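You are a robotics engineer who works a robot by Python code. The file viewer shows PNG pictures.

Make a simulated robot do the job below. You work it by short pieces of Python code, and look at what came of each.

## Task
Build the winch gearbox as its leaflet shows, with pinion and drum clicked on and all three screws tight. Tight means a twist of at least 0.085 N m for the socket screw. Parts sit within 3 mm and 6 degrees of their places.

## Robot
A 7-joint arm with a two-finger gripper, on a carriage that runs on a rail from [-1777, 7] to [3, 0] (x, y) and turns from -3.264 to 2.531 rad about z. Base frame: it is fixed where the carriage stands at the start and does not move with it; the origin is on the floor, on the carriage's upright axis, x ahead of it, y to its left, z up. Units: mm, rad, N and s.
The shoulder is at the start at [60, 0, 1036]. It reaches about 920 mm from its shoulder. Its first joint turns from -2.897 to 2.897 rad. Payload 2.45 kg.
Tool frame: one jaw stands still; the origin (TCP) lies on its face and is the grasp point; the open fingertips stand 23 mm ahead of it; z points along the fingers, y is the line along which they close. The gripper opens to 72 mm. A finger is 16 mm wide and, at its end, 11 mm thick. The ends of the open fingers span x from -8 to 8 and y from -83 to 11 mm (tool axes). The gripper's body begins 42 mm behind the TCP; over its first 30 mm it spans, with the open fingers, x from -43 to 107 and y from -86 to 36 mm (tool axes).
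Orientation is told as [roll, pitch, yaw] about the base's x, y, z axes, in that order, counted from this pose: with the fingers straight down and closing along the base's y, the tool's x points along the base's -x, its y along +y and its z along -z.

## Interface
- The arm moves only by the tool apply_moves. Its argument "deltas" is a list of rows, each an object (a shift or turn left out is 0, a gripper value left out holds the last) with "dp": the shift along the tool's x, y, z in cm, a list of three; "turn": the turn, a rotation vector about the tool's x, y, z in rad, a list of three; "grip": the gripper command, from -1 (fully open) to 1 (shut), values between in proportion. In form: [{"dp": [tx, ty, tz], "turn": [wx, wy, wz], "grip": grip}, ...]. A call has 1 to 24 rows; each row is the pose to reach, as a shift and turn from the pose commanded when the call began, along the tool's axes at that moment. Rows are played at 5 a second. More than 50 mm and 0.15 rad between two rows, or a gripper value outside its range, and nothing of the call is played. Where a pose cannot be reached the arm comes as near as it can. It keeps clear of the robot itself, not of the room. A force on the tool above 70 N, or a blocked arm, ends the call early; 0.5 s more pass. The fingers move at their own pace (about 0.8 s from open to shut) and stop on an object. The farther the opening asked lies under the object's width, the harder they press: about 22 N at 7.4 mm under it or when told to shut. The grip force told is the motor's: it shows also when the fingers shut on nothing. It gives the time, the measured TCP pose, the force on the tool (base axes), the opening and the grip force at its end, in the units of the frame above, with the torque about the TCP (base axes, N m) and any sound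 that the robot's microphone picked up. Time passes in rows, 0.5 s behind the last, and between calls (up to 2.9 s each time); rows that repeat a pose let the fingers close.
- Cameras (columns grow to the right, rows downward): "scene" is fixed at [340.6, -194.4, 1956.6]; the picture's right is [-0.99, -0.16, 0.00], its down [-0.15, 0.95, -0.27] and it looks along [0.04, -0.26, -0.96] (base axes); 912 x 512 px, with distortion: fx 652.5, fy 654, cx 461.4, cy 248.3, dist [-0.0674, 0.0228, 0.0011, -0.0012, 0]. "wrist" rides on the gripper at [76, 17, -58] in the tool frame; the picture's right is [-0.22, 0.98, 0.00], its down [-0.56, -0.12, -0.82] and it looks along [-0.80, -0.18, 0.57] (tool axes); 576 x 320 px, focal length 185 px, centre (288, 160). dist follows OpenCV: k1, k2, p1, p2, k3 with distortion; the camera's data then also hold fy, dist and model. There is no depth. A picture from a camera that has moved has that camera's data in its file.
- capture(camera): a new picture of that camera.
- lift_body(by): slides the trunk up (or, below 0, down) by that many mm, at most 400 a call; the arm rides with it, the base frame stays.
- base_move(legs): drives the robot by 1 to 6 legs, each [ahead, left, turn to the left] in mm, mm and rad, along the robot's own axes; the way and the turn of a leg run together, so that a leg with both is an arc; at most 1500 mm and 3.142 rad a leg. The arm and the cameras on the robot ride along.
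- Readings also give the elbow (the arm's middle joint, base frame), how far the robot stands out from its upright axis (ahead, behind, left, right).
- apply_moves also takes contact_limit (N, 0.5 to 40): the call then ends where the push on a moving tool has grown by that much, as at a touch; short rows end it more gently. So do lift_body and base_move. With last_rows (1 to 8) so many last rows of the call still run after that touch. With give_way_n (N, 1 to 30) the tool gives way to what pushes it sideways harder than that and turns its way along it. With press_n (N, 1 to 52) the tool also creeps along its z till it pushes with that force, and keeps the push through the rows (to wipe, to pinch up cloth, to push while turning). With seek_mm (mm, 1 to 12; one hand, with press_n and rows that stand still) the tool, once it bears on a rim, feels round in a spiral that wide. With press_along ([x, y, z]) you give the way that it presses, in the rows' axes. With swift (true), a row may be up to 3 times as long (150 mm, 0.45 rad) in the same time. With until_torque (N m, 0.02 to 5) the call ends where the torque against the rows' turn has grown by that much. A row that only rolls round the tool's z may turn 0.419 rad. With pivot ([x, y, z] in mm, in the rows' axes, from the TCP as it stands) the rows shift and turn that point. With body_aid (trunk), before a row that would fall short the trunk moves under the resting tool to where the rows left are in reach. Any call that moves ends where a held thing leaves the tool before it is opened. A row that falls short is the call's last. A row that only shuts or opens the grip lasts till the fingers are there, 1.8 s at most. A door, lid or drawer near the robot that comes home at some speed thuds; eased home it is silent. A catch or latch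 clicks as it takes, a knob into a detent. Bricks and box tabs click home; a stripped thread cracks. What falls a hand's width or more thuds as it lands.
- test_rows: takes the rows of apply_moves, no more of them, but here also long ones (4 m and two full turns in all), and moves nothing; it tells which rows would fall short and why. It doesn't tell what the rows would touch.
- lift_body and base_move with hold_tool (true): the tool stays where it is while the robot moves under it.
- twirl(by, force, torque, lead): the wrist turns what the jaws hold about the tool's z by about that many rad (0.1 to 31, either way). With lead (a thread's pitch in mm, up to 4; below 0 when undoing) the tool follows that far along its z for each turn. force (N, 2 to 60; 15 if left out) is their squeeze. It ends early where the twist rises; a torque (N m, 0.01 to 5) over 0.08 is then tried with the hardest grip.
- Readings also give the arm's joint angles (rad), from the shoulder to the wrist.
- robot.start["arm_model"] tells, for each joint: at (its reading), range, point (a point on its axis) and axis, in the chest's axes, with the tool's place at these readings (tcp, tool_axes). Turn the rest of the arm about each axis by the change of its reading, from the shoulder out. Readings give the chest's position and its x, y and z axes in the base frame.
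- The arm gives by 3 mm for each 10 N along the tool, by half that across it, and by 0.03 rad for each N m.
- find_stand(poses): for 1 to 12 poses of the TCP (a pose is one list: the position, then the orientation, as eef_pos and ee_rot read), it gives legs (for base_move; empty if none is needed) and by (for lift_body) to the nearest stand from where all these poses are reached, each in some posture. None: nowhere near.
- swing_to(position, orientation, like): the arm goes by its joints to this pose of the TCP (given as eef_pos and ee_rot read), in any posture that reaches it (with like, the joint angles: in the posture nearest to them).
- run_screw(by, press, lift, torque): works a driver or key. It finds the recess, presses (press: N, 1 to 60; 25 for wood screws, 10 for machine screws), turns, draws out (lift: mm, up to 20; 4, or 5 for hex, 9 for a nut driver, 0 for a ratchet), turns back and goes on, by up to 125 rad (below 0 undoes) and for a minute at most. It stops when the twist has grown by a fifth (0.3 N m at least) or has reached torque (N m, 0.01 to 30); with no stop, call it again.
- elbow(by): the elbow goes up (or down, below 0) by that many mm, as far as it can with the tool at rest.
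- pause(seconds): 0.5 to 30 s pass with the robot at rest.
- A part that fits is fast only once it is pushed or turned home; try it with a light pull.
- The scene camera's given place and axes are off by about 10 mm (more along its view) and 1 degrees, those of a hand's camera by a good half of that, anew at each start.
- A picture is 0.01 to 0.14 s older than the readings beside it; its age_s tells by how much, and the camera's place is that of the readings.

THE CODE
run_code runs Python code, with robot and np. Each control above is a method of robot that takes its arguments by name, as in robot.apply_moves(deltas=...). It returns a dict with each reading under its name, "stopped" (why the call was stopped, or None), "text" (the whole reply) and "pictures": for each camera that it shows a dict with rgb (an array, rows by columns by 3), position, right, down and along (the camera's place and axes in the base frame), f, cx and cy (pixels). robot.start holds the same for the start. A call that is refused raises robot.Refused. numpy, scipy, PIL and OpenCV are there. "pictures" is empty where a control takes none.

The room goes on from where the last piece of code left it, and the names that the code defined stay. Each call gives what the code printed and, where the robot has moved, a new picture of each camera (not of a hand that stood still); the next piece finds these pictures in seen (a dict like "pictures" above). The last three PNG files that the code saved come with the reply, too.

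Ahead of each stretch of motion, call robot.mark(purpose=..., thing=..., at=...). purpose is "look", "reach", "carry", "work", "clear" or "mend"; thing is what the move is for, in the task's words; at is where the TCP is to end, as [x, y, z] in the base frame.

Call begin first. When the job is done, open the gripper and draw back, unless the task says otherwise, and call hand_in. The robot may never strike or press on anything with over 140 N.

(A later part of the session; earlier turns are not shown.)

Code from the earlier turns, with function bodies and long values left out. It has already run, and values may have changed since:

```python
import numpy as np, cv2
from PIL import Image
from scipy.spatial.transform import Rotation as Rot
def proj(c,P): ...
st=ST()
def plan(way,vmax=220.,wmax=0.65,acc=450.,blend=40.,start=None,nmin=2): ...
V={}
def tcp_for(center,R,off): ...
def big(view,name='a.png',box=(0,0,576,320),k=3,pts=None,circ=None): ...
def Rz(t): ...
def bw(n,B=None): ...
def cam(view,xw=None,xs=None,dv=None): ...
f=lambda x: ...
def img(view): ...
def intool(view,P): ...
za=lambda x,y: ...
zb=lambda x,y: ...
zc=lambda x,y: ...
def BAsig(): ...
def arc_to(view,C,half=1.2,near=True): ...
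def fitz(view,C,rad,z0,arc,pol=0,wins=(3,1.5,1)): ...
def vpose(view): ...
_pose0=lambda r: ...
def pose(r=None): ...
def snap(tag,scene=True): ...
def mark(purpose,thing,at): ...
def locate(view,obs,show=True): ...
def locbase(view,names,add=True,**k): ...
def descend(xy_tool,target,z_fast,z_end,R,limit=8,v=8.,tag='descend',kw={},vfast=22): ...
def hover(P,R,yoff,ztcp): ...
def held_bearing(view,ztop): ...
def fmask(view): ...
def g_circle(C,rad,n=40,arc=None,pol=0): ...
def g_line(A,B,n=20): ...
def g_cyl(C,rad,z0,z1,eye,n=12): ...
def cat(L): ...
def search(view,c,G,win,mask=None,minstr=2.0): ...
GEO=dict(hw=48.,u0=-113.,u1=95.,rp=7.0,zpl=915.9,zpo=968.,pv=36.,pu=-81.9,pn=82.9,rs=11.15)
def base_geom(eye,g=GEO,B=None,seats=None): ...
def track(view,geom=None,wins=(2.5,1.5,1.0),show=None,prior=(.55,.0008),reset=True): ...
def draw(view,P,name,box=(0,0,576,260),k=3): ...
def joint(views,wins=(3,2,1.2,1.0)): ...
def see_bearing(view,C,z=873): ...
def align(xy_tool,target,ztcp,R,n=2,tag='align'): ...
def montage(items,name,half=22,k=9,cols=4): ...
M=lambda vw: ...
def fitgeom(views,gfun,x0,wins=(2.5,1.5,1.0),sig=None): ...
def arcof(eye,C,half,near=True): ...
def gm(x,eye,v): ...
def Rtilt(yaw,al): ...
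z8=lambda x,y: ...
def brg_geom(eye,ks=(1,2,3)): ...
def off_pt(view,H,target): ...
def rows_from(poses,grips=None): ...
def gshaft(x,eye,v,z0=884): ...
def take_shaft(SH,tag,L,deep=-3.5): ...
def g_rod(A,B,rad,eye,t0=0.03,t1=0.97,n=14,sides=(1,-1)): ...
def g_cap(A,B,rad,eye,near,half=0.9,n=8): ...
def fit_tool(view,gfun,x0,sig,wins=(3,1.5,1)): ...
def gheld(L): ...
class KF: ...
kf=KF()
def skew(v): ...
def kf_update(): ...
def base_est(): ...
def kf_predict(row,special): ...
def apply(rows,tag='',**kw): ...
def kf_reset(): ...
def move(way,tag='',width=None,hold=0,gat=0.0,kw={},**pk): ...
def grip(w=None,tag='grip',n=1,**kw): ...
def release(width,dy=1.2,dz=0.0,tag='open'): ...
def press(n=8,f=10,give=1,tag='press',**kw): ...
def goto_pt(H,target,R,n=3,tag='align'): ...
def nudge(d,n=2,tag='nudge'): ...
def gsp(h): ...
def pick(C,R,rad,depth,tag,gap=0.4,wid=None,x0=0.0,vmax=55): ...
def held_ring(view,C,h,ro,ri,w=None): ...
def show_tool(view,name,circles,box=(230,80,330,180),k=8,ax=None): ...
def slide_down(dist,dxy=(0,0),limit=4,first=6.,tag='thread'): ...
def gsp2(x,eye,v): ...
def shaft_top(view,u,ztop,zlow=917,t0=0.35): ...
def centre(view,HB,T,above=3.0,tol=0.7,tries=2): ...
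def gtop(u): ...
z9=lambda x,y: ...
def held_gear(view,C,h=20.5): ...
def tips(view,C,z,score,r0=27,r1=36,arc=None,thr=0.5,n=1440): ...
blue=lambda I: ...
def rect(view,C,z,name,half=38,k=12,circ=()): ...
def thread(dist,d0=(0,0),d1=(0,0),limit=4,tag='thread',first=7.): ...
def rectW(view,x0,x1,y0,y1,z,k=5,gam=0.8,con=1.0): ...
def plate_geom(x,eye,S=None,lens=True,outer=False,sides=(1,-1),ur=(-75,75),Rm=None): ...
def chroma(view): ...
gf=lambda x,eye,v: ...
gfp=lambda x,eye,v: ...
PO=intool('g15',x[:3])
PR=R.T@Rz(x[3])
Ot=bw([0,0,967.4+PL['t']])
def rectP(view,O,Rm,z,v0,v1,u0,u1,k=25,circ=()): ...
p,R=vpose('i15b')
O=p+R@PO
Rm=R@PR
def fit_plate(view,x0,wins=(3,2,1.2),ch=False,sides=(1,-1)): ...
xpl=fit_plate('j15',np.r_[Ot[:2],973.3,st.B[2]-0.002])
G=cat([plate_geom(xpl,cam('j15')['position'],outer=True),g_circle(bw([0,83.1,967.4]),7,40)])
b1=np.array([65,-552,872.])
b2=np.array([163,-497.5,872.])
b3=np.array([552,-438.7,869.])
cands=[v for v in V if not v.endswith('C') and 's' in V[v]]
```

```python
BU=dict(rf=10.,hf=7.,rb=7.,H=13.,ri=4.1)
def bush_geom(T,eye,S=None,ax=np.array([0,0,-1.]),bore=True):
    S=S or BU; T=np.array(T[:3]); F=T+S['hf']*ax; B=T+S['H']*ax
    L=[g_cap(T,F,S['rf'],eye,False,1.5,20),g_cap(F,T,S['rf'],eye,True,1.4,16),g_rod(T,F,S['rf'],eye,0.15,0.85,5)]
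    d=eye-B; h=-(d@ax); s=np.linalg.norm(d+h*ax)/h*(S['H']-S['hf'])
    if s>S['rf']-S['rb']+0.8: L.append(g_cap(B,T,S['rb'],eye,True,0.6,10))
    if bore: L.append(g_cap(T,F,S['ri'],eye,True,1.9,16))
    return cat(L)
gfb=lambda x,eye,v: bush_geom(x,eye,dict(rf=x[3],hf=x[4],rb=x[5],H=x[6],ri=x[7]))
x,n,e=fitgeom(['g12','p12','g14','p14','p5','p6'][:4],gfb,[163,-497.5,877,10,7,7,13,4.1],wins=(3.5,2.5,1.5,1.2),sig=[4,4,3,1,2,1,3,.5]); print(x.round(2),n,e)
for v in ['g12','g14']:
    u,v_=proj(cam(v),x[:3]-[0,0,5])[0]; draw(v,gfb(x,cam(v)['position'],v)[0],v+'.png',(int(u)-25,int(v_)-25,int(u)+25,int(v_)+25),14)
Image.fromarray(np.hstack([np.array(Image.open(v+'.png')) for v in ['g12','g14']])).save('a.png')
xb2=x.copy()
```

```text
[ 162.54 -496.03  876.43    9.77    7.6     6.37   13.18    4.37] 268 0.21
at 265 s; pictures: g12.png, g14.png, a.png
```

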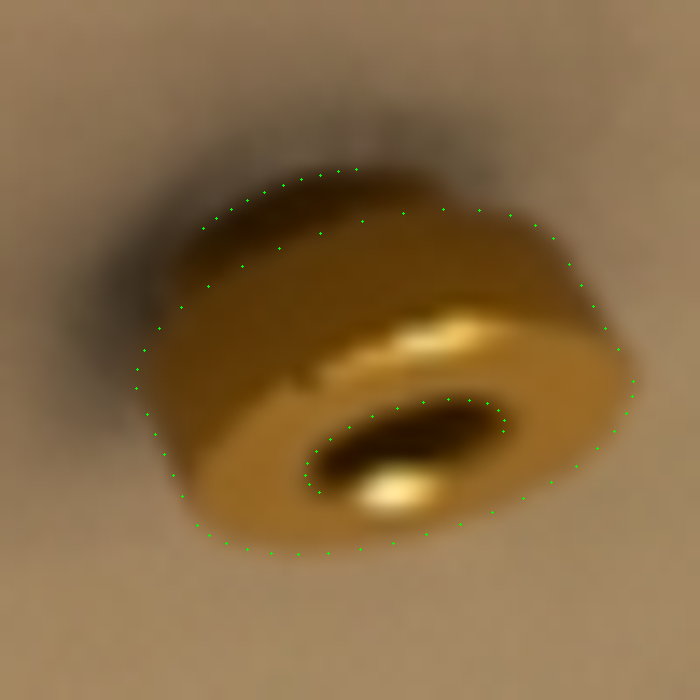

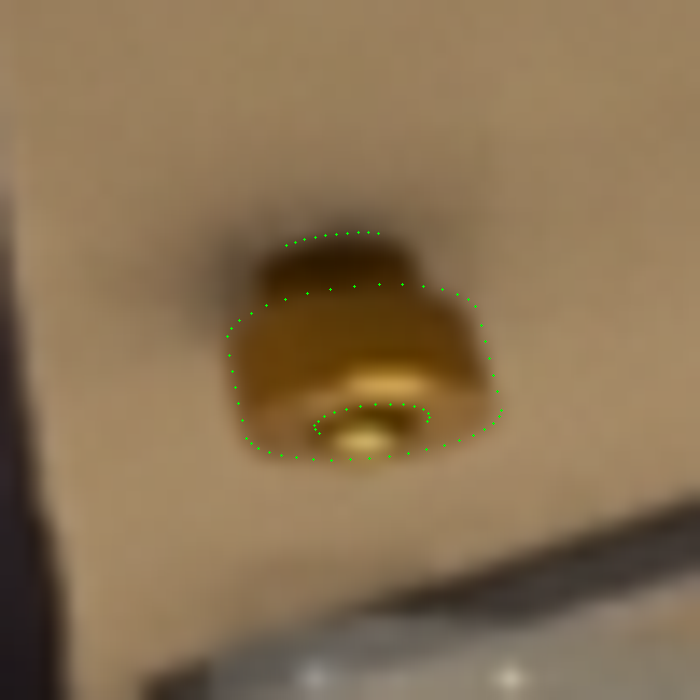

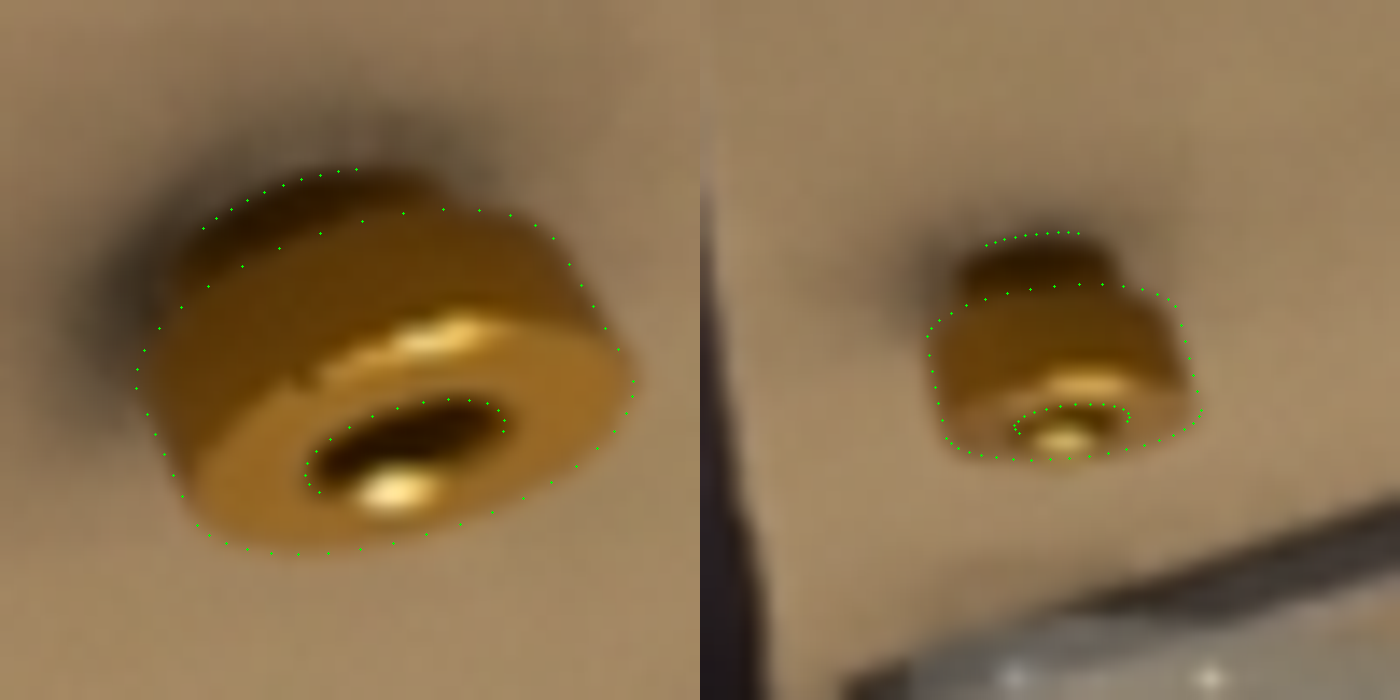

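```python
BU=dict(rf=9.85,hf=7.6,rb=6.5,H=13.2,ri=4.35)
gb=lambda x,eye,v: bush_geom(x,eye)
xb3,n,e=fitgeom(['g13','p11','p13','g11','S_p14'],gb,[552,-438.7,873.5],wins=(3,2,1.2),sig=[3,3,1]); print(xb3.round(2),n,e, (Rz(-st.B[2])@(xb3-np.r_[st.B[:2],0])).round(1))
xb1,n,e=fitgeom(['p12','g12','S_p14'],gb,[65,-552,876.5],wins=(3,2,1.2),sig=[3,3,.5]); print(xb1.round(2),n,e)
def obst():
    P=[]
    for u in np.arange(-92,94,4.):
        hw=min(31-0.209*u,47.5)
        for sg in(1,-1): P+=[bw([sg*hw,u,967.4]),bw([sg*hw,u,973.3])]
    for u in np.arange(-112,97,4.):
        for sg in(1,-1): P+=[bw([sg*50,u,915])]
    for (v,u,r_,z0,z1) in[(36,-82.3,7,915,979),(-36,-82.3,7,915,979),(0,83.1,7,915,979),(0,40,4,960,995),(0,0,10,960,981),(0,-40,10,960,981),(0,40,31.3,943,951),(0,0,31.3,932,940),(0,-40,31.3,922,930)]:
        for a in np.linspace(0,6.28,16):
            for z in np.linspace(z0,z1,6): P.append(bw([v+r_*np.cos(a),u+r_*np.sin(a),z]))
    return np.array(P)
def clear(p,R,P,w=72):
    q=(P-p)@R
    def box(lo,hi): return np.linalg.norm(np.maximum(np.maximum(np.array(lo)-q,q-np.array(hi)),0),axis=1).min().round(1)
    return dict(body=box([-43,-86,-72],[107,36,-42]),back=box([-43,-86,-140],[107,36,-72]),fing=min(box([-9,0,-42],[9,15,23]),box([-9,-w-15,-42],[9,-w,23])))
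for yaw,al in[(1.0,0.2),(1.0,0.26),(0.9,0.2),(0.9,0.26),(1.1,0.26)]:
    R=Rtilt(yaw,al); b=tcp_for(xb3-[0,0,5],R,[0,-10.3,23]); print(yaw,al,b.round(1),clear(b,R,obst(),28),clear(b+[0,0,20],R,obst(),28))
```

```text
[ 552.5  -438.17  872.92] 326 0.39 [-82.1 -17.2 872.9]
[  64.46 -551.72  876.13] 172 0.21
1.0 0.2 [ 541.4 -436.5  890.5] {'body': np.float64(16.0), 'back': np.float64(17.4), 'fing': np.float64(29.4)} {'body': np.float64(12.5), 'back': np.float64(23.7), 'fing': np.float64(25.5)}
1.0 0.26 [ 540.6 -437.6  890.1] {'body': np.float64(20.4), 'back': np.float64(23.5), 'fing': np.float64(31.7)} {'body': np.float64(16.6), 'back': np.float64(29.2), 'fing': np.float64(26.6)}
0.9 0.2 [ 541.6 -435.3  890.5] {'body': np.float64(16.6), 'back': np.float64(22.9), 'fing': np.float64(27.0)} {'body': np.float64(17.9), 'back': np.float64(28.0), 'fing': np.float64(23.1)}
0.9 0.26 [ 540.8 -436.4  890.1] {'body': np.float64(20.7), 'back': np.float64(29.0), 'fing': np.float64(29.3)} {'body': np.float64(21.9), 'back': np.float64(33.8), 'fing': np.float64(24.3)}
1.1 0.26 [ 540.6 -438.8  890.1] {'body': np.float64(14.2), 'back': np.float64(17.4), 'fing': np.float64(34.0)} {'body': np.float64(10.6), 'back': np.float64(24.5), 'fing': np.float64(28.9)}
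at 265 s; pictures: none, as the robot has not moved
```

```python
Rb3=Rtilt(0.9,0.2); hv=tcp_for(xb3+[0,0,16],Rb3,[0,-13,23]); p,R=base_est()
way=[(p+[0,0,50],R),(np.r_[hv[:2]+[-6,-12],1036],Rb3),(hv,Rb3)]
ps=plan(way,start=base_est(),blend=22,vmax=200); OB=obst()
for q,Rq_ in ps: print(q.round(0),clear(q,Rq_,OB,72 if q[2]<1020 and q[1]>-345 else 29))
print(robot.test_rows(deltas=rows_from(ps[-24:]))['text'][:400])
```

```text
[ 580. -323.  994.] {'body': np.float64(40.8), 'back': np.float64(70.8), 'fing': np.float64(2.9)}
[ 580. -323. 1019.] {'body': np.float64(65.4), 'back': np.float64(95.4), 'fing': np.float64(22.6)}
[ 578. -329. 1036.] {'body': np.float64(82.1), 'back': np.float64(112.1), 'fing': np.float64(25.8)}
[ 574. -340. 1036.] {'body': np.float64(81.5), 'back': np.float64(111.5), 'fing': np.float64(28.8)}
[ 569. -351. 1036.] {'body': np.float64(81.3), 'back': np.float64(111.3), 'fing': np.float64(26.6)}
[ 565. -362. 1036.] {'body': np.float64(81.4), 'back': np.float64(111.4), 'fing': np.float64(24.3)}
[ 561. -373. 1036.] {'body': np.float64(82.0), 'back': np.float64(112.0), 'fing': np.float64(26.1)}
[ 557. -384. 1036.] {'body': np.float64(83.5), 'back': np.float64(113.4), 'fing': np.float64(33.0)}
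[ 553. -395. 1036.] {'body': np.float64(86.5), 'back': np.float64(116.1), 'fing': np.float64(36.9)}
[ 548. -406. 1036.] {'body': np.float64(90.2), 'back': np.float64(119.4), 'fing': np.float64(42.1)}
[ 544. -417. 1036.] {'body': np.float64(93.9), 'back': np.float64(122.9), 'fing': np.float64(45.7)}
[ 540. -428. 1036.] {'body': np.float64(97.3), 'back': np.float64(126.3), 'fing': np.float64(52.1)}
[ 536. -439. 1036.] {'body': np.float64(102.2), 'back': np.float64(130.9), 'fing': np.float64(60.5)}
[ 534. -444. 1020.] {'body': np.float64(91.5), 'back': np.float64(119.2), 'fing': np.float64(55.0)}
[ 536. -440.  982.] {'body': np.float64(60.1), 'back': np.float64(85.8), 'fing': np.float64(45.3)}
[ 538. -437.  944.] {'body': np.float64(29.1), 'back': np.float64(54.4), 'fing': np.float64(23.2)}
[ 539. -434.  920.] {'body': np.float64(17.8), 'back': np.float64(34.8), 'fing': np.float64(21.6)}
[ 539. -434.  911.] {'body': np.float64(17.7), 'back': np.float64(28.6), 'fing': np.float64(22.4)}
every row is in reach
at 265 s; pictures: scene, wrist
```

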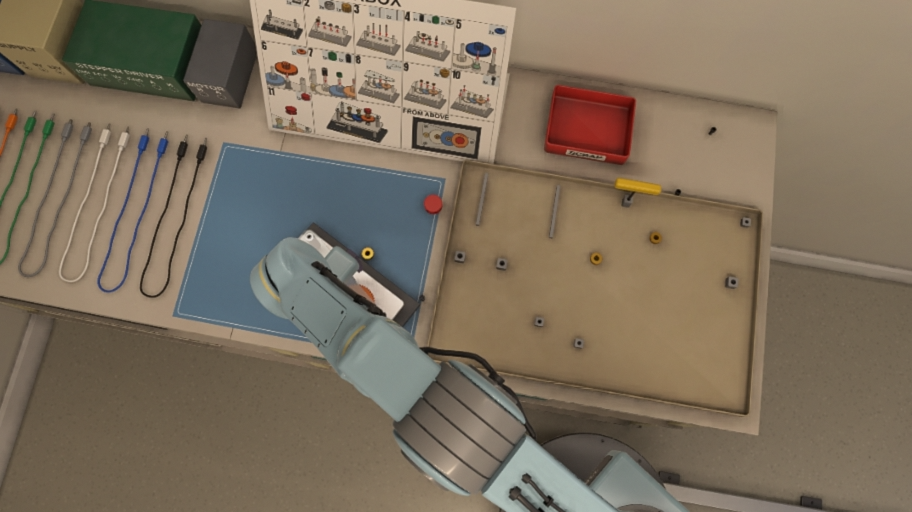

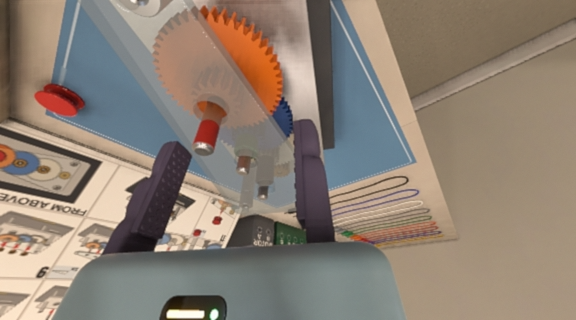

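```python
mark('clear','top plate',p+[0,0,50])
way=[(p+R@[3,3,0]+[0,0,50],R),(np.r_[hv[:2]+[-6,-12],1036],Rb3),(hv,Rb3)]
mark('reach','bushing',hv)
r=move(way,'tobush',width=29,gat=0.3,blend=22,vmax=200)
snap('p16'); track('p16',show='a.png')
xb,n,e=fitgeom(['p16'],gb,xb3,wins=(3,2,1.2),sig=[3,3,0.5]); print(xb.round(2),n,e)
draw('p16',gb(xb,cam('p16')['position'],0)[0],'b.png',(220,60,340,170),8)
```

```text
tobush t=268.8 p=[537.6, -432.7, 911.6] rot=[0.002, -0.198, 0.903] F=[0.4, 0.2, -0.6] T=[-0.01, 0.0, 0.0] w=29.0 g=0.1 stop=None 
track p16 [ 0.55 -0.03  0.61] [-0.1  0.2 -0.2] n 125 med px 0.29
[ 552.16 -438.16  873.61] 71 0.2
at 269 s; pictures: scene, wrist, a.png, b.png
```

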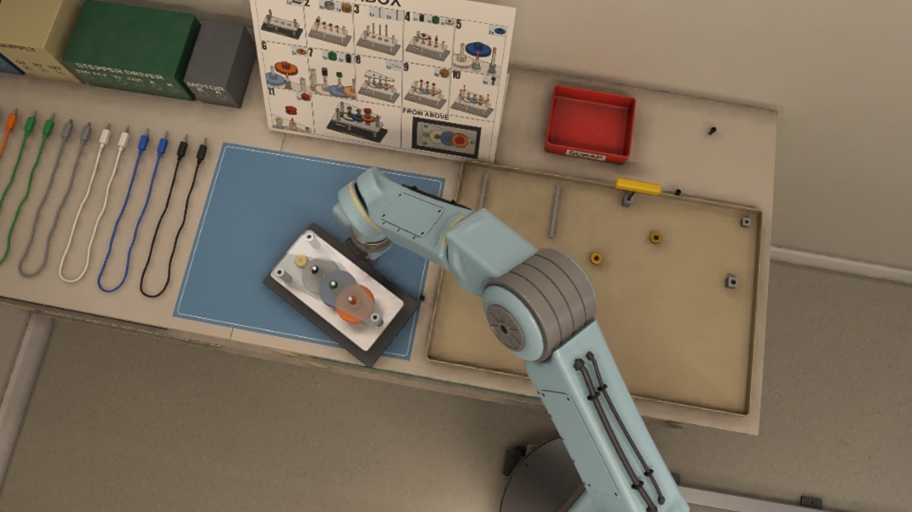

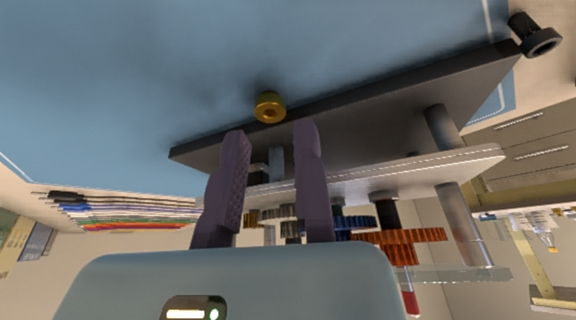

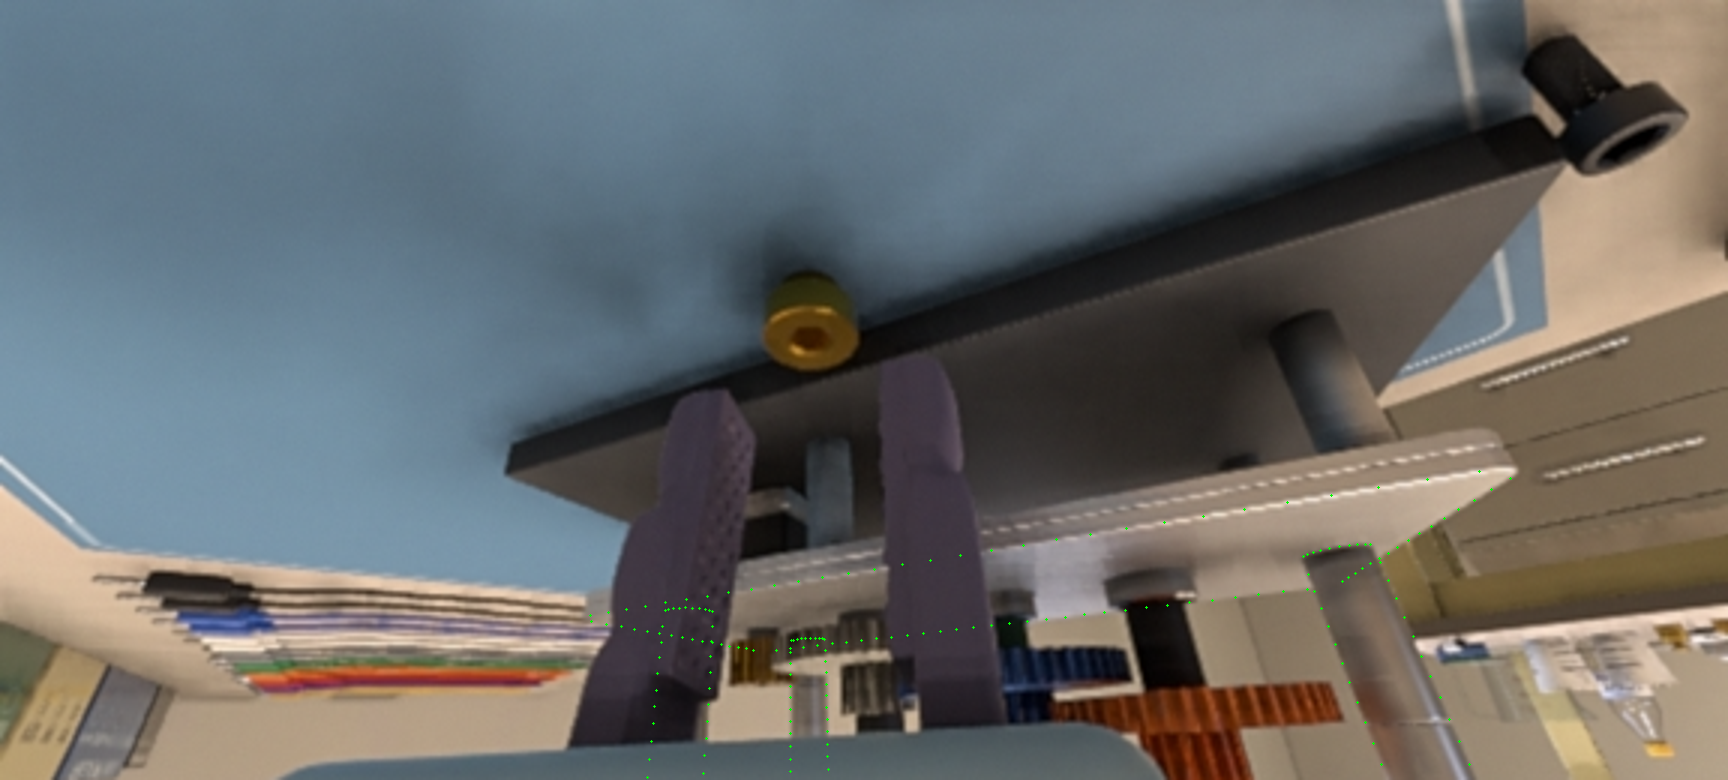

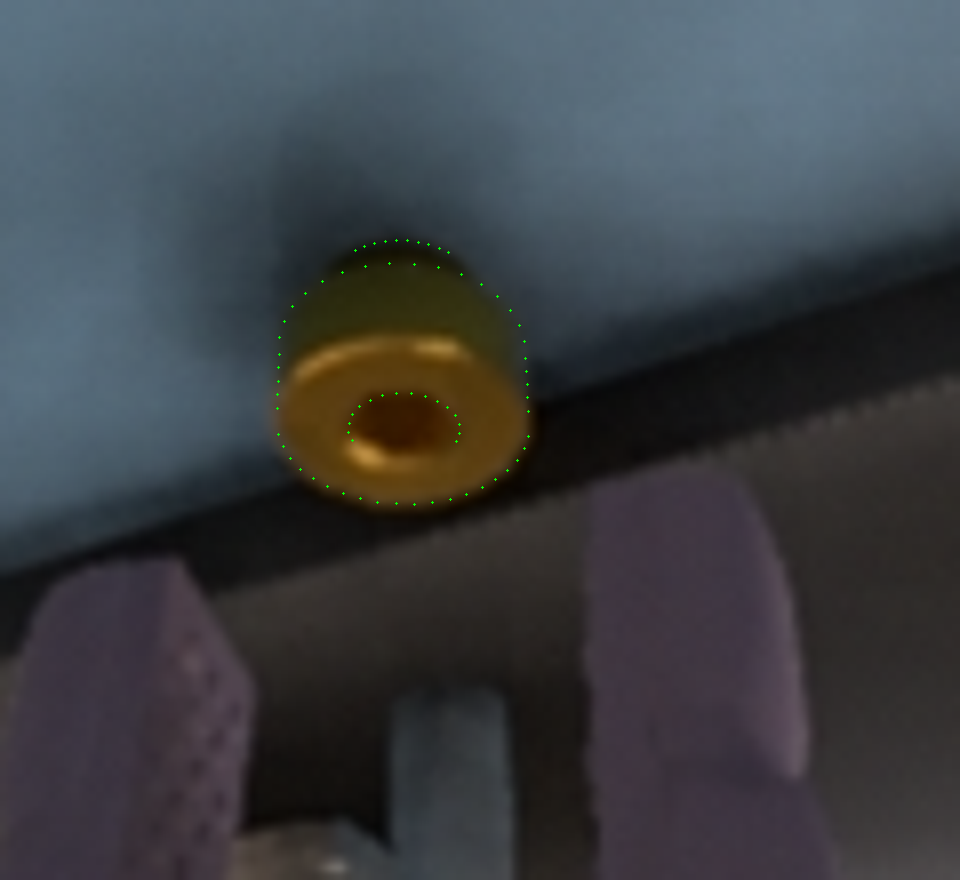

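```python
def held_bush(view,C):
    p,R=vpose(view); t=intool(view,C); ax=R.T@[0,0,-1.]; w=V[view]['width']
    x,n,e=fit_tool(view,lambda x,eye: (lambda T,F: cat([g_cap(T,F,BU['rf'],eye,False,0.7,12),g_cap(F,T,BU['rf'],eye,True,0.75,12),g_cap(T,F,BU['ri'],eye,True,1.9,16)]))(np.array(x),np.array(x)+BU['hf']*ax),[t[0],-w/2,t[2]],[1.5,1.0,0.35],wins=(2.5,1.5,1))
    print('prior',t.round(2),'held top',x.round(2),n,e); return x,x+BU['H']*ax
mark('reach','bushing',tcp_for(xb-[0,0,5],Rb3,[0,-10.3,23]))
pick(xb,Rb3,9.9,5.0,'g16'); track('g16')
HT,HB=held_bush('g16',xb)
show_tool('g16','a.png',[(HT,BU['rf']),(HT,BU['ri']),(HT+(HB-HT)*7.6/13.2,BU['rf']),(HB,BU['rb'])])
```

```text
down t=269.8 p=[539.9, -435.4, 891.7] rot=[0.002, -0.198, 0.901] F=[-0.3, 1.0, 0.3] T=[0.03, 0.05, -0.02] w=29.0 g=0.1 stop=None 
grip t=270.3 p=[539.9, -435.4, 891.5] rot=[0.002, -0.198, 0.901] F=[0.0, -0.1, 0.3] T=[-0.01, 0.0, -0.01] w=18.9 g=21.6 stop=None mean force: [-0.45, -0.3, 0.45]
track g16 [ 0.38 -0.14 -0.23] [-0.1  0.4 -0.1] n 121 med px 0.22
prior [ -1.39 -11.18  17.84] held top [-0.14 -8.94 17.48] 34 0.23
at 270 s; pictures: scene, wrist, a.png
```

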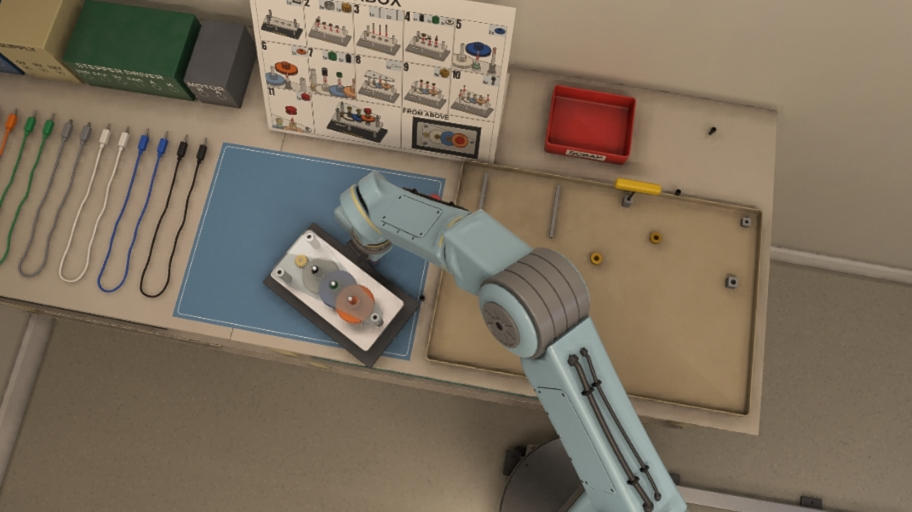

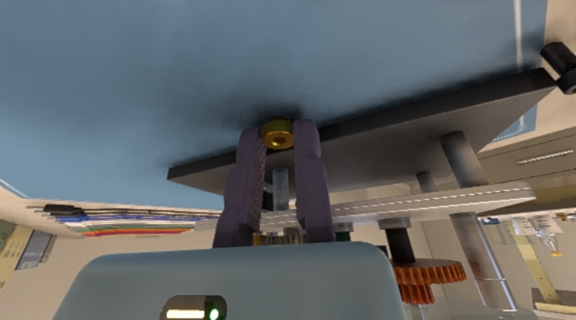

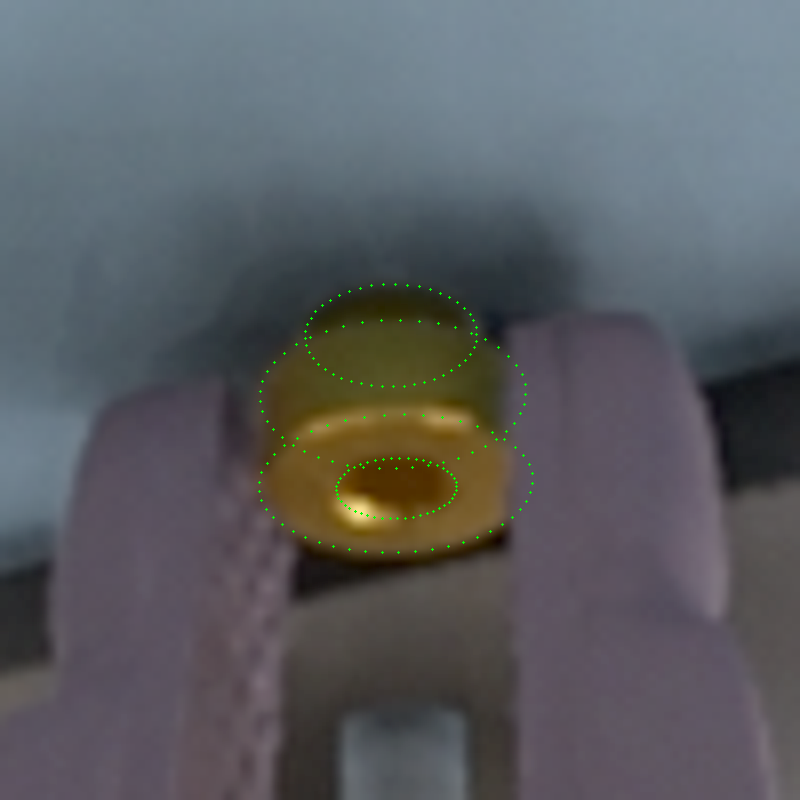

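```python
d=HB-HT; HT=np.array([-0.45,-9.2,17.75]); HB=HT+d
T1=bw([-1,-40,980.7]); p,R=base_est()
a=tcp_for(T1+[0,0,10],Rb3,HB); mark('carry','bushing',tcp_for(bw([0,-40,967.7]),Rb3,HB))
r=move([(np.r_[p[:2]+[-3,-6],1034],Rb3),(np.r_[a[:2],1034],Rb3),(a,Rb3)],'carry',blend=25,vmax=180)
snap('h16',False); track('h16',show='a.png'); x1=shaft_top('h16',-40,980.7,t0=0.88); print(off_pt('h16',HB,T1).round(2))
xpl2=fit_plate('h16',xpl)
big('h16','b.png',(200,40,400,170),7,circ=[(x1,4),(xpl2[:3]+Rz(xpl2[3])@[0,-40,0],7.35),(xpl2[:3],7.35)])
```

```text
carry t=272.6 p=[600.2, -374.1, 1020.8] rot=[0.0, -0.199, 0.902] F=[0.0, -0.2, 0.0] T=[-0.06, 0.0, -0.01] w=18.5 g=22.1 stop=None 
track h16 [ 0.41 -0.02  0.32] [-0.2  0.1 -0.3] n 140 med px 0.2
shaft top off [-1.32 -0.31 -0.48] 39 0.2
[ 0.53  0.66 10.  ]
plate [ 574.731 -357.283  973.441    1.1  ] 251 0.18 post off: [array([0.25, 0.02]), array([-0.3, -0.1]), array([-0.3 ,  0.14])]
at 273 s; pictures: scene, wrist, a.png, b.png
```

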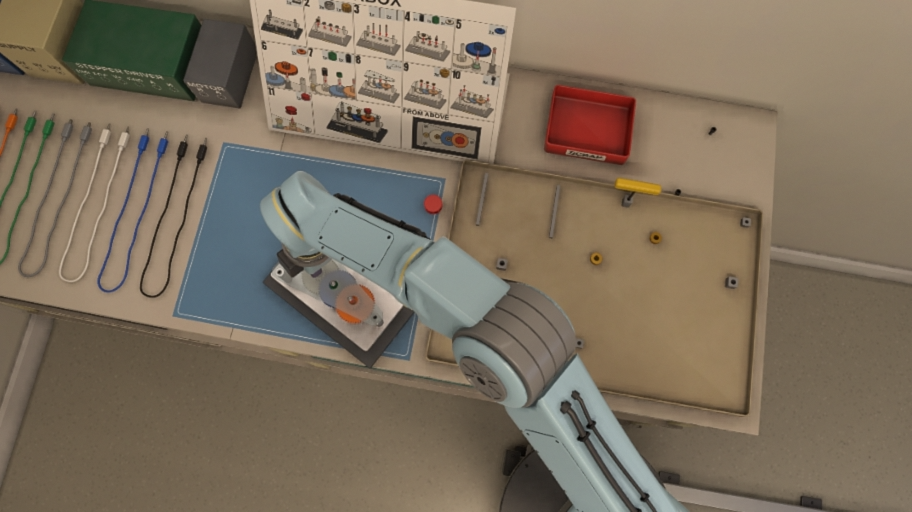

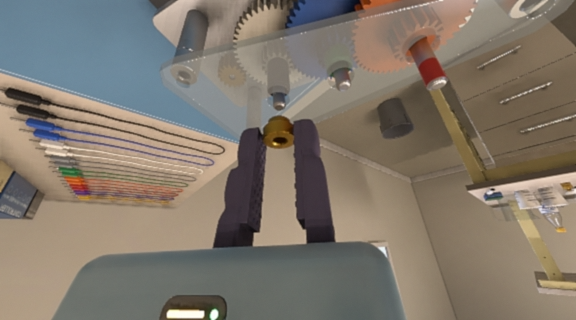

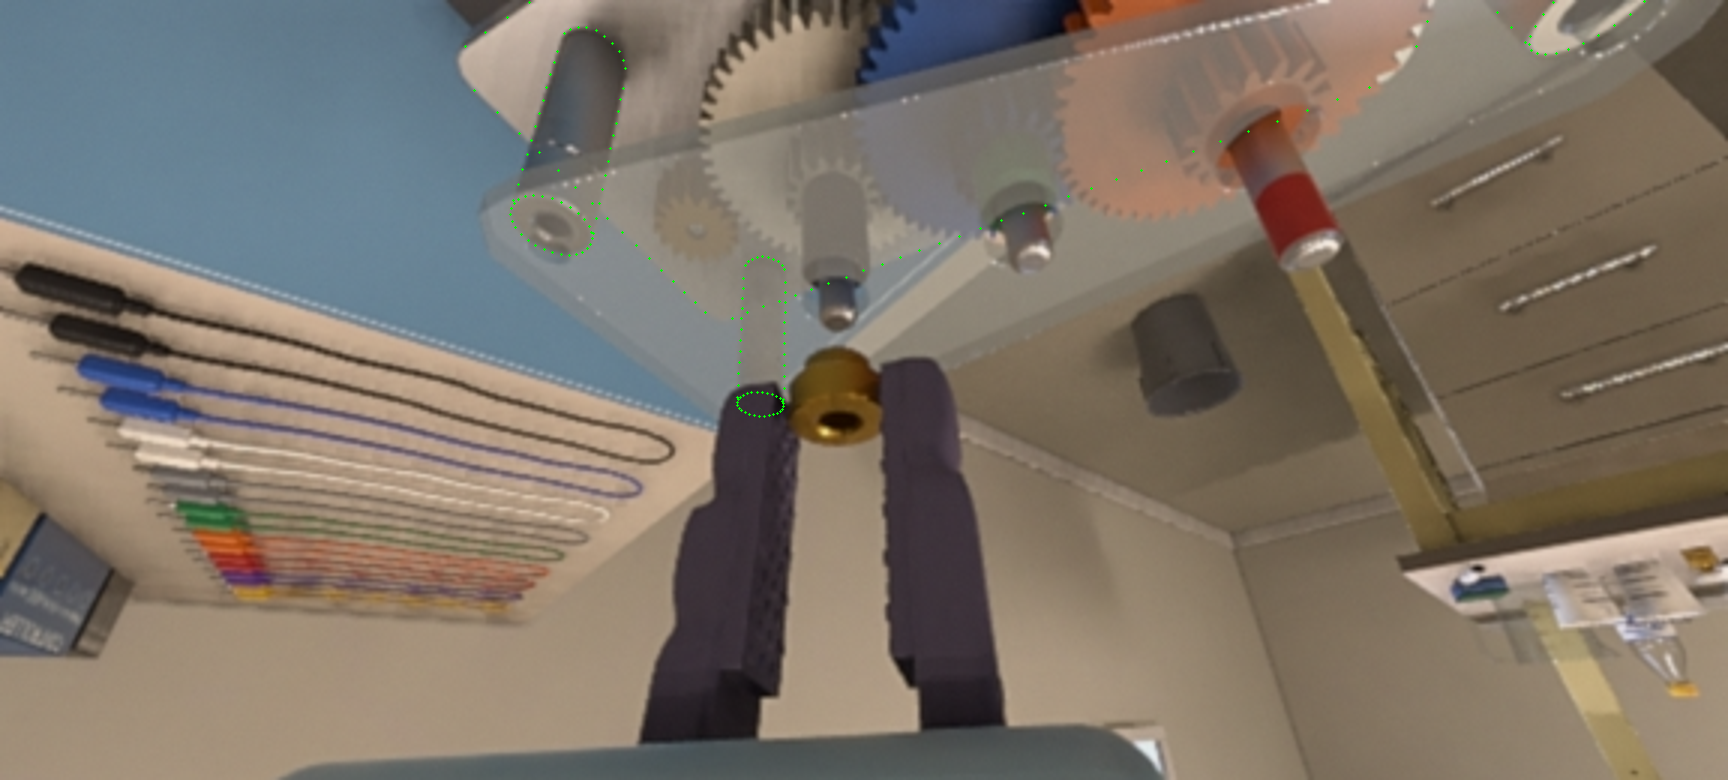

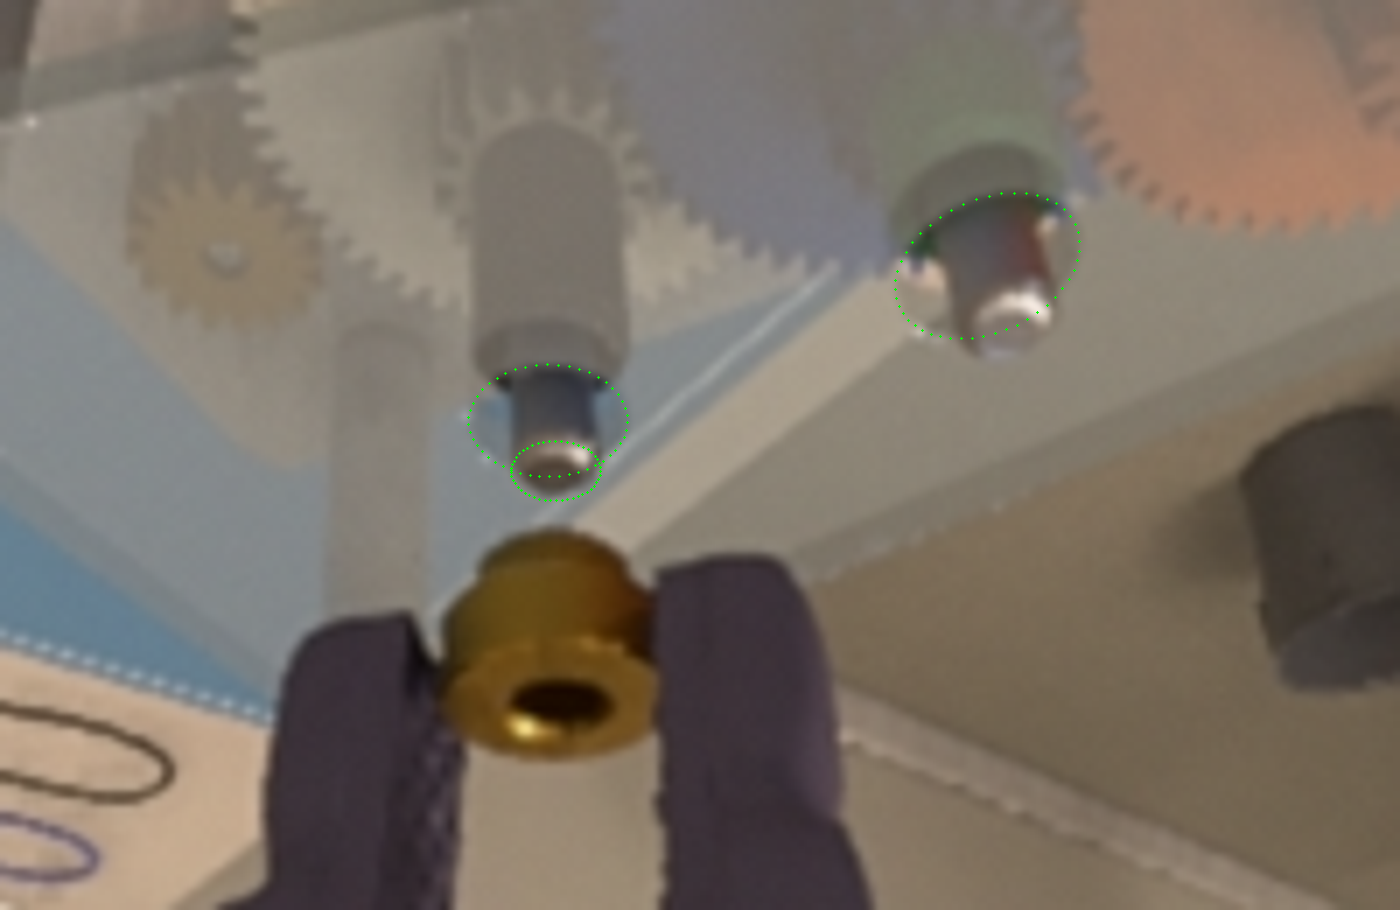

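```python
def refit_bush(view,HT,ax):
    w=V[view]['width']
    def g(x,eye):
        a=ax+[x[3],x[4],0]; a=a/np.linalg.norm(a); T=np.array(x[:3]); F=T+BU['hf']*a; B=T+BU['H']*a
        return cat([g_cap(T,F,BU['rf'],eye,False,0.7,12),g_cap(T,F,BU['ri'],eye,True,np.pi*.9,20),g_cap(B,T,BU['rb'],eye,True,1.2,14)])
    x,n,e=fit_tool(view,g,np.r_[HT,0,0],[1,0.7,0.3,0.03,0.03],wins=(2,1.5,1)); a=ax+[x[3],x[4],0]; a/=np.linalg.norm(a); print('bush',x.round(3),n,e); return x[:3],x[:3]+BU['H']*a
HT2,HB2=refit_bush('h16',HT,(HB-HT)/13.2); print(HB.round(2),HB2.round(2))
show_tool('h16','a.png',[(HT2,BU['rf']),(HT2,BU['ri']),(HB2,BU['rb'])])
HB=(HB+HB2)/2
T1=np.r_[x1[:2],980.7]; H1=bw([0,-40,973.3])
o=centre('h16',HB,(T1*0.8+0.2*np.r_[H1[:2],980.7]),above=3.0,tol=0.6,tries=1); print('to shaft',off_pt('h16b',HB,T1).round(2),'to hole',off_pt('h16b',HB,H1).round(2))
big('h16b','b.png',(230,60,330,170),8,circ=[(T1,4),(H1,7.35)])
```

```text
bush [-0.729 -8.856 18.071  0.013 -0.011] 40 0.13
[ 2.16 -9.23 30.69] [ 2.05 -9.03 30.97]
nudge t=273.4 p=[600.7, -373.4, 1015.2] rot=[0.0, -0.199, 0.904] F=[0.6, -0.1, -0.6] T=[-0.02, -0.01, -0.01] w=18.5 g=22.2 stop=None 
track h16b [ 0.02 -0.36  0.38] [-0.1  0.1 -0.1] n 145 med px 0.2
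offset [ 0.65 -0.96  3.54]
to shaft [ 0.91 -0.9   3.54] to hole [-0.41 -1.21 10.94]
at 273 s; pictures: scene, wrist, a.png, b.png
```

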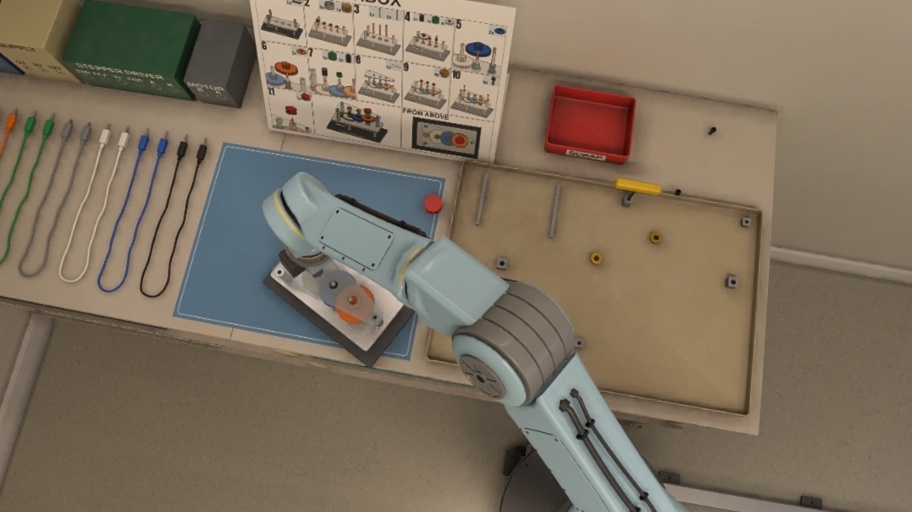

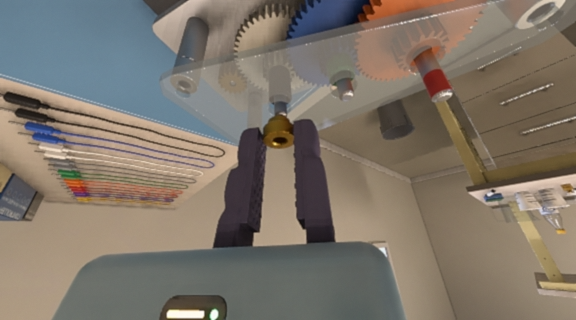

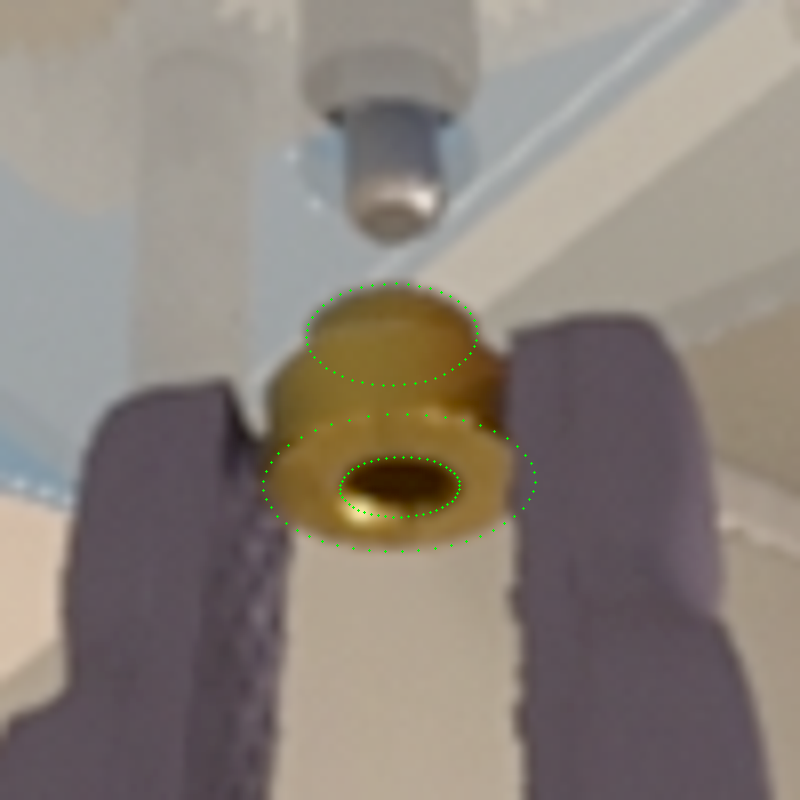

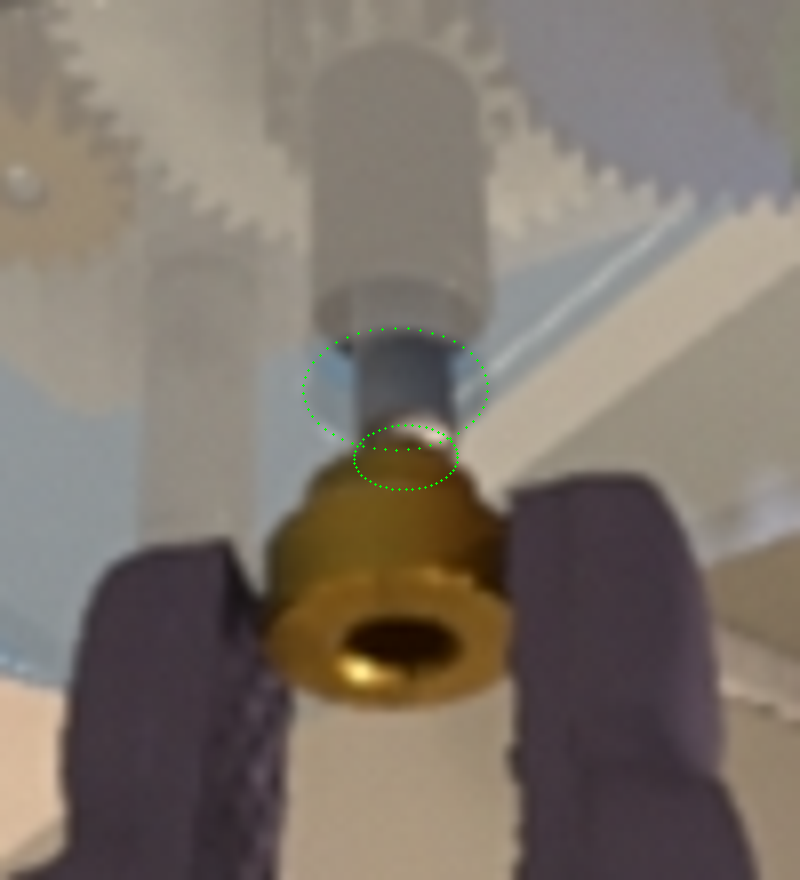

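```python
def wrows(L): 
    kf_update(); return [{'dp':[float(q) for q in kf.R.T@np.array(d,float)/10]} for d in L]
r=apply(wrows([(-0.5,0.9,-0.8),(-0.5,0.9,-3),(-0.5,0.9,-5.5),(0.3,1.2,-7.5)]),'on',contact_limit=3)
snap('h16c',False); track('h16c'); print('to hole',off_pt('h16c',HB,H1).round(2))
big('h16c','b.png',(230,60,330,170),8,circ=[(H1,7.35)])
```

```text
on t=274.6 p=[598.9, -373.4, 1009.0] rot=[0.0, -0.199, 0.902] F=[1.5, 0.3, -0.5] T=[0.0, -0.05, -0.03] w=18.5 g=21.8 stop=None 
track h16c [-0.03  0.08  0.23] [-0.2 -0.4  0.5] n 149 med px 0.19
to hole [-2.16  0.34  3.78]
at 275 s; pictures: scene, wrist, b.png
```

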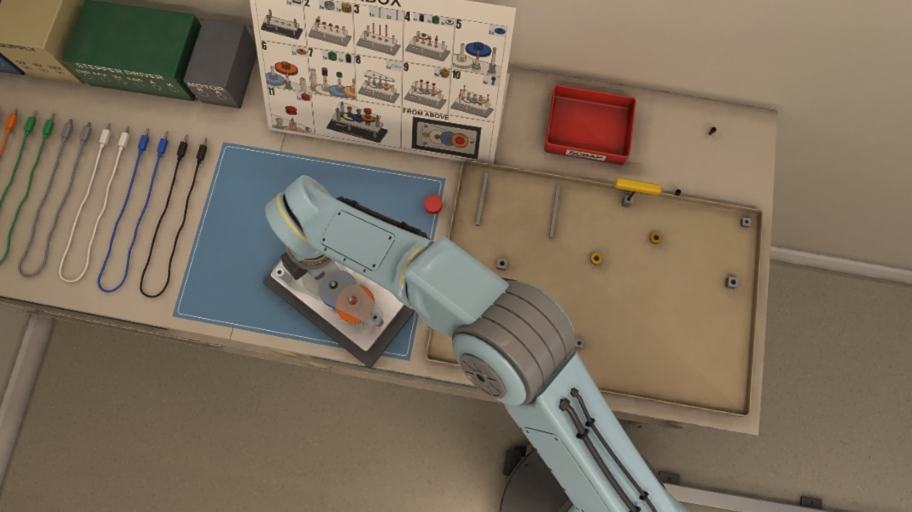

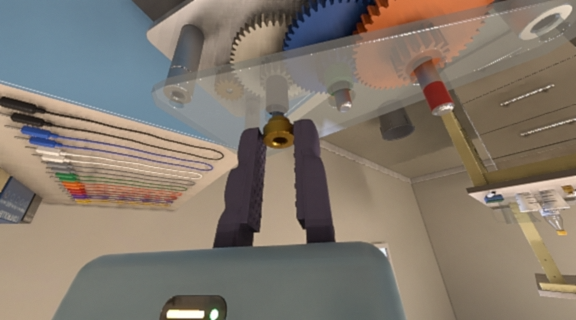

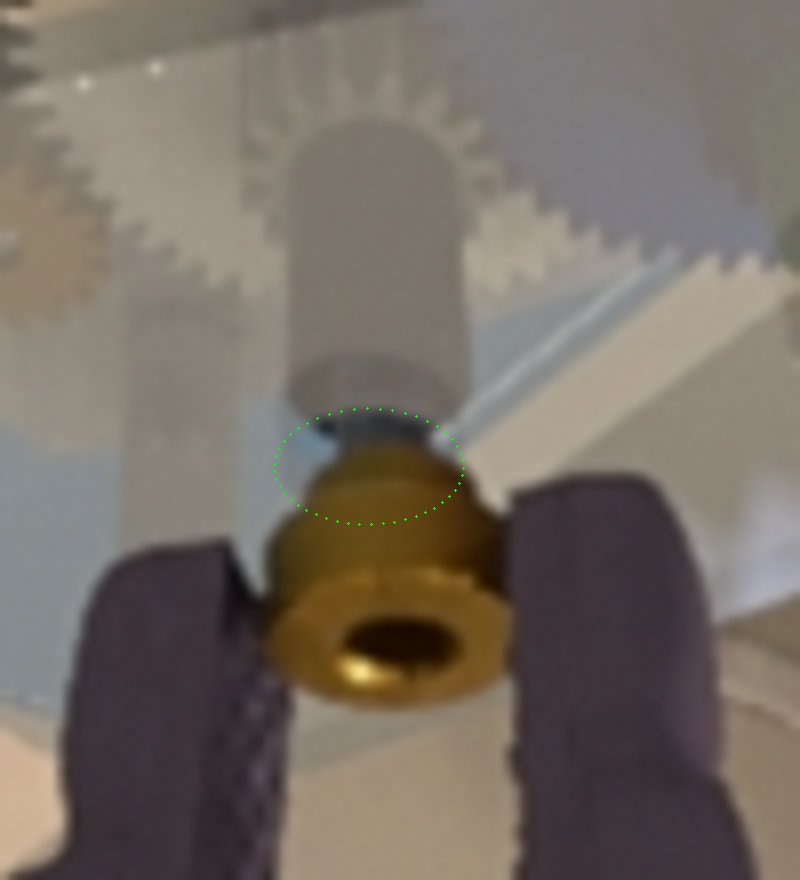

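```python
r=apply(wrows([(1.5,-0.3,-1.5)]),'over')
snap('h16d',False); track('h16d'); o=off_pt('h16d',HB,H1); print('to hole',o.round(2))
if np.hypot(*o[:2])<0.9:
    r=apply(wrows([(-0.4*o[0],-0.4*o[1],-z) for z in np.linspace(2,o[2]+5.6+0.3,5)]),'in',contact_limit=3)
    snap('i16',False); track('i16'); print('to hole',off_pt('i16',HB,H1).round(2)); xpl=fit_plate('i16',xpl2)
    big('i16','b.png',(130,40,400,170),5,circ=[(H1,7.35)])
```

```text
over t=275.1 p=[599.9, -373.6, 1006.2] rot=[0.0, -0.199, 0.902] F=[0.5, 0.0, -0.3] T=[-0.02, -0.02, -0.05] w=18.5 g=22.2 stop=None 
track h16d [ 0.41 -0.32 -0.28] [-0.2 -0.1 -0.2] n 142 med px 0.21
to hole [-0.3  -0.02  1.74]
in t=276.5 p=[601.8, -373.6, 1004.7] rot=[0.0, -0.199, 0.902] F=[-0.1, -0.6, -0.5] T=[0.03, 0.0, 0.02] w=18.5 g=21.8 stop=stopped in row 4: the force on the tool changed by as much as was asked; the commanded pose now lies on the row's line, as far along as the tool got stopped in row 4: the force on the tool changed by as much as was asked; the commanded pose now lies on the row's line, as far along as the tool got
track i16 [-0.18 -0.2  -0.48] [-0.4 -0.2  0.4] n 140 med px 0.19
to hole [ 0.72 -0.09 -0.09]
plate [ 575.783 -356.981  973.604    1.098] 277 0.18 post off: [array([-0.66,  0.82]), array([-0.89,  0.77]), array([-0.89,  0.87])]
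at 277 s; pictures: scene, wrist, b.png
```

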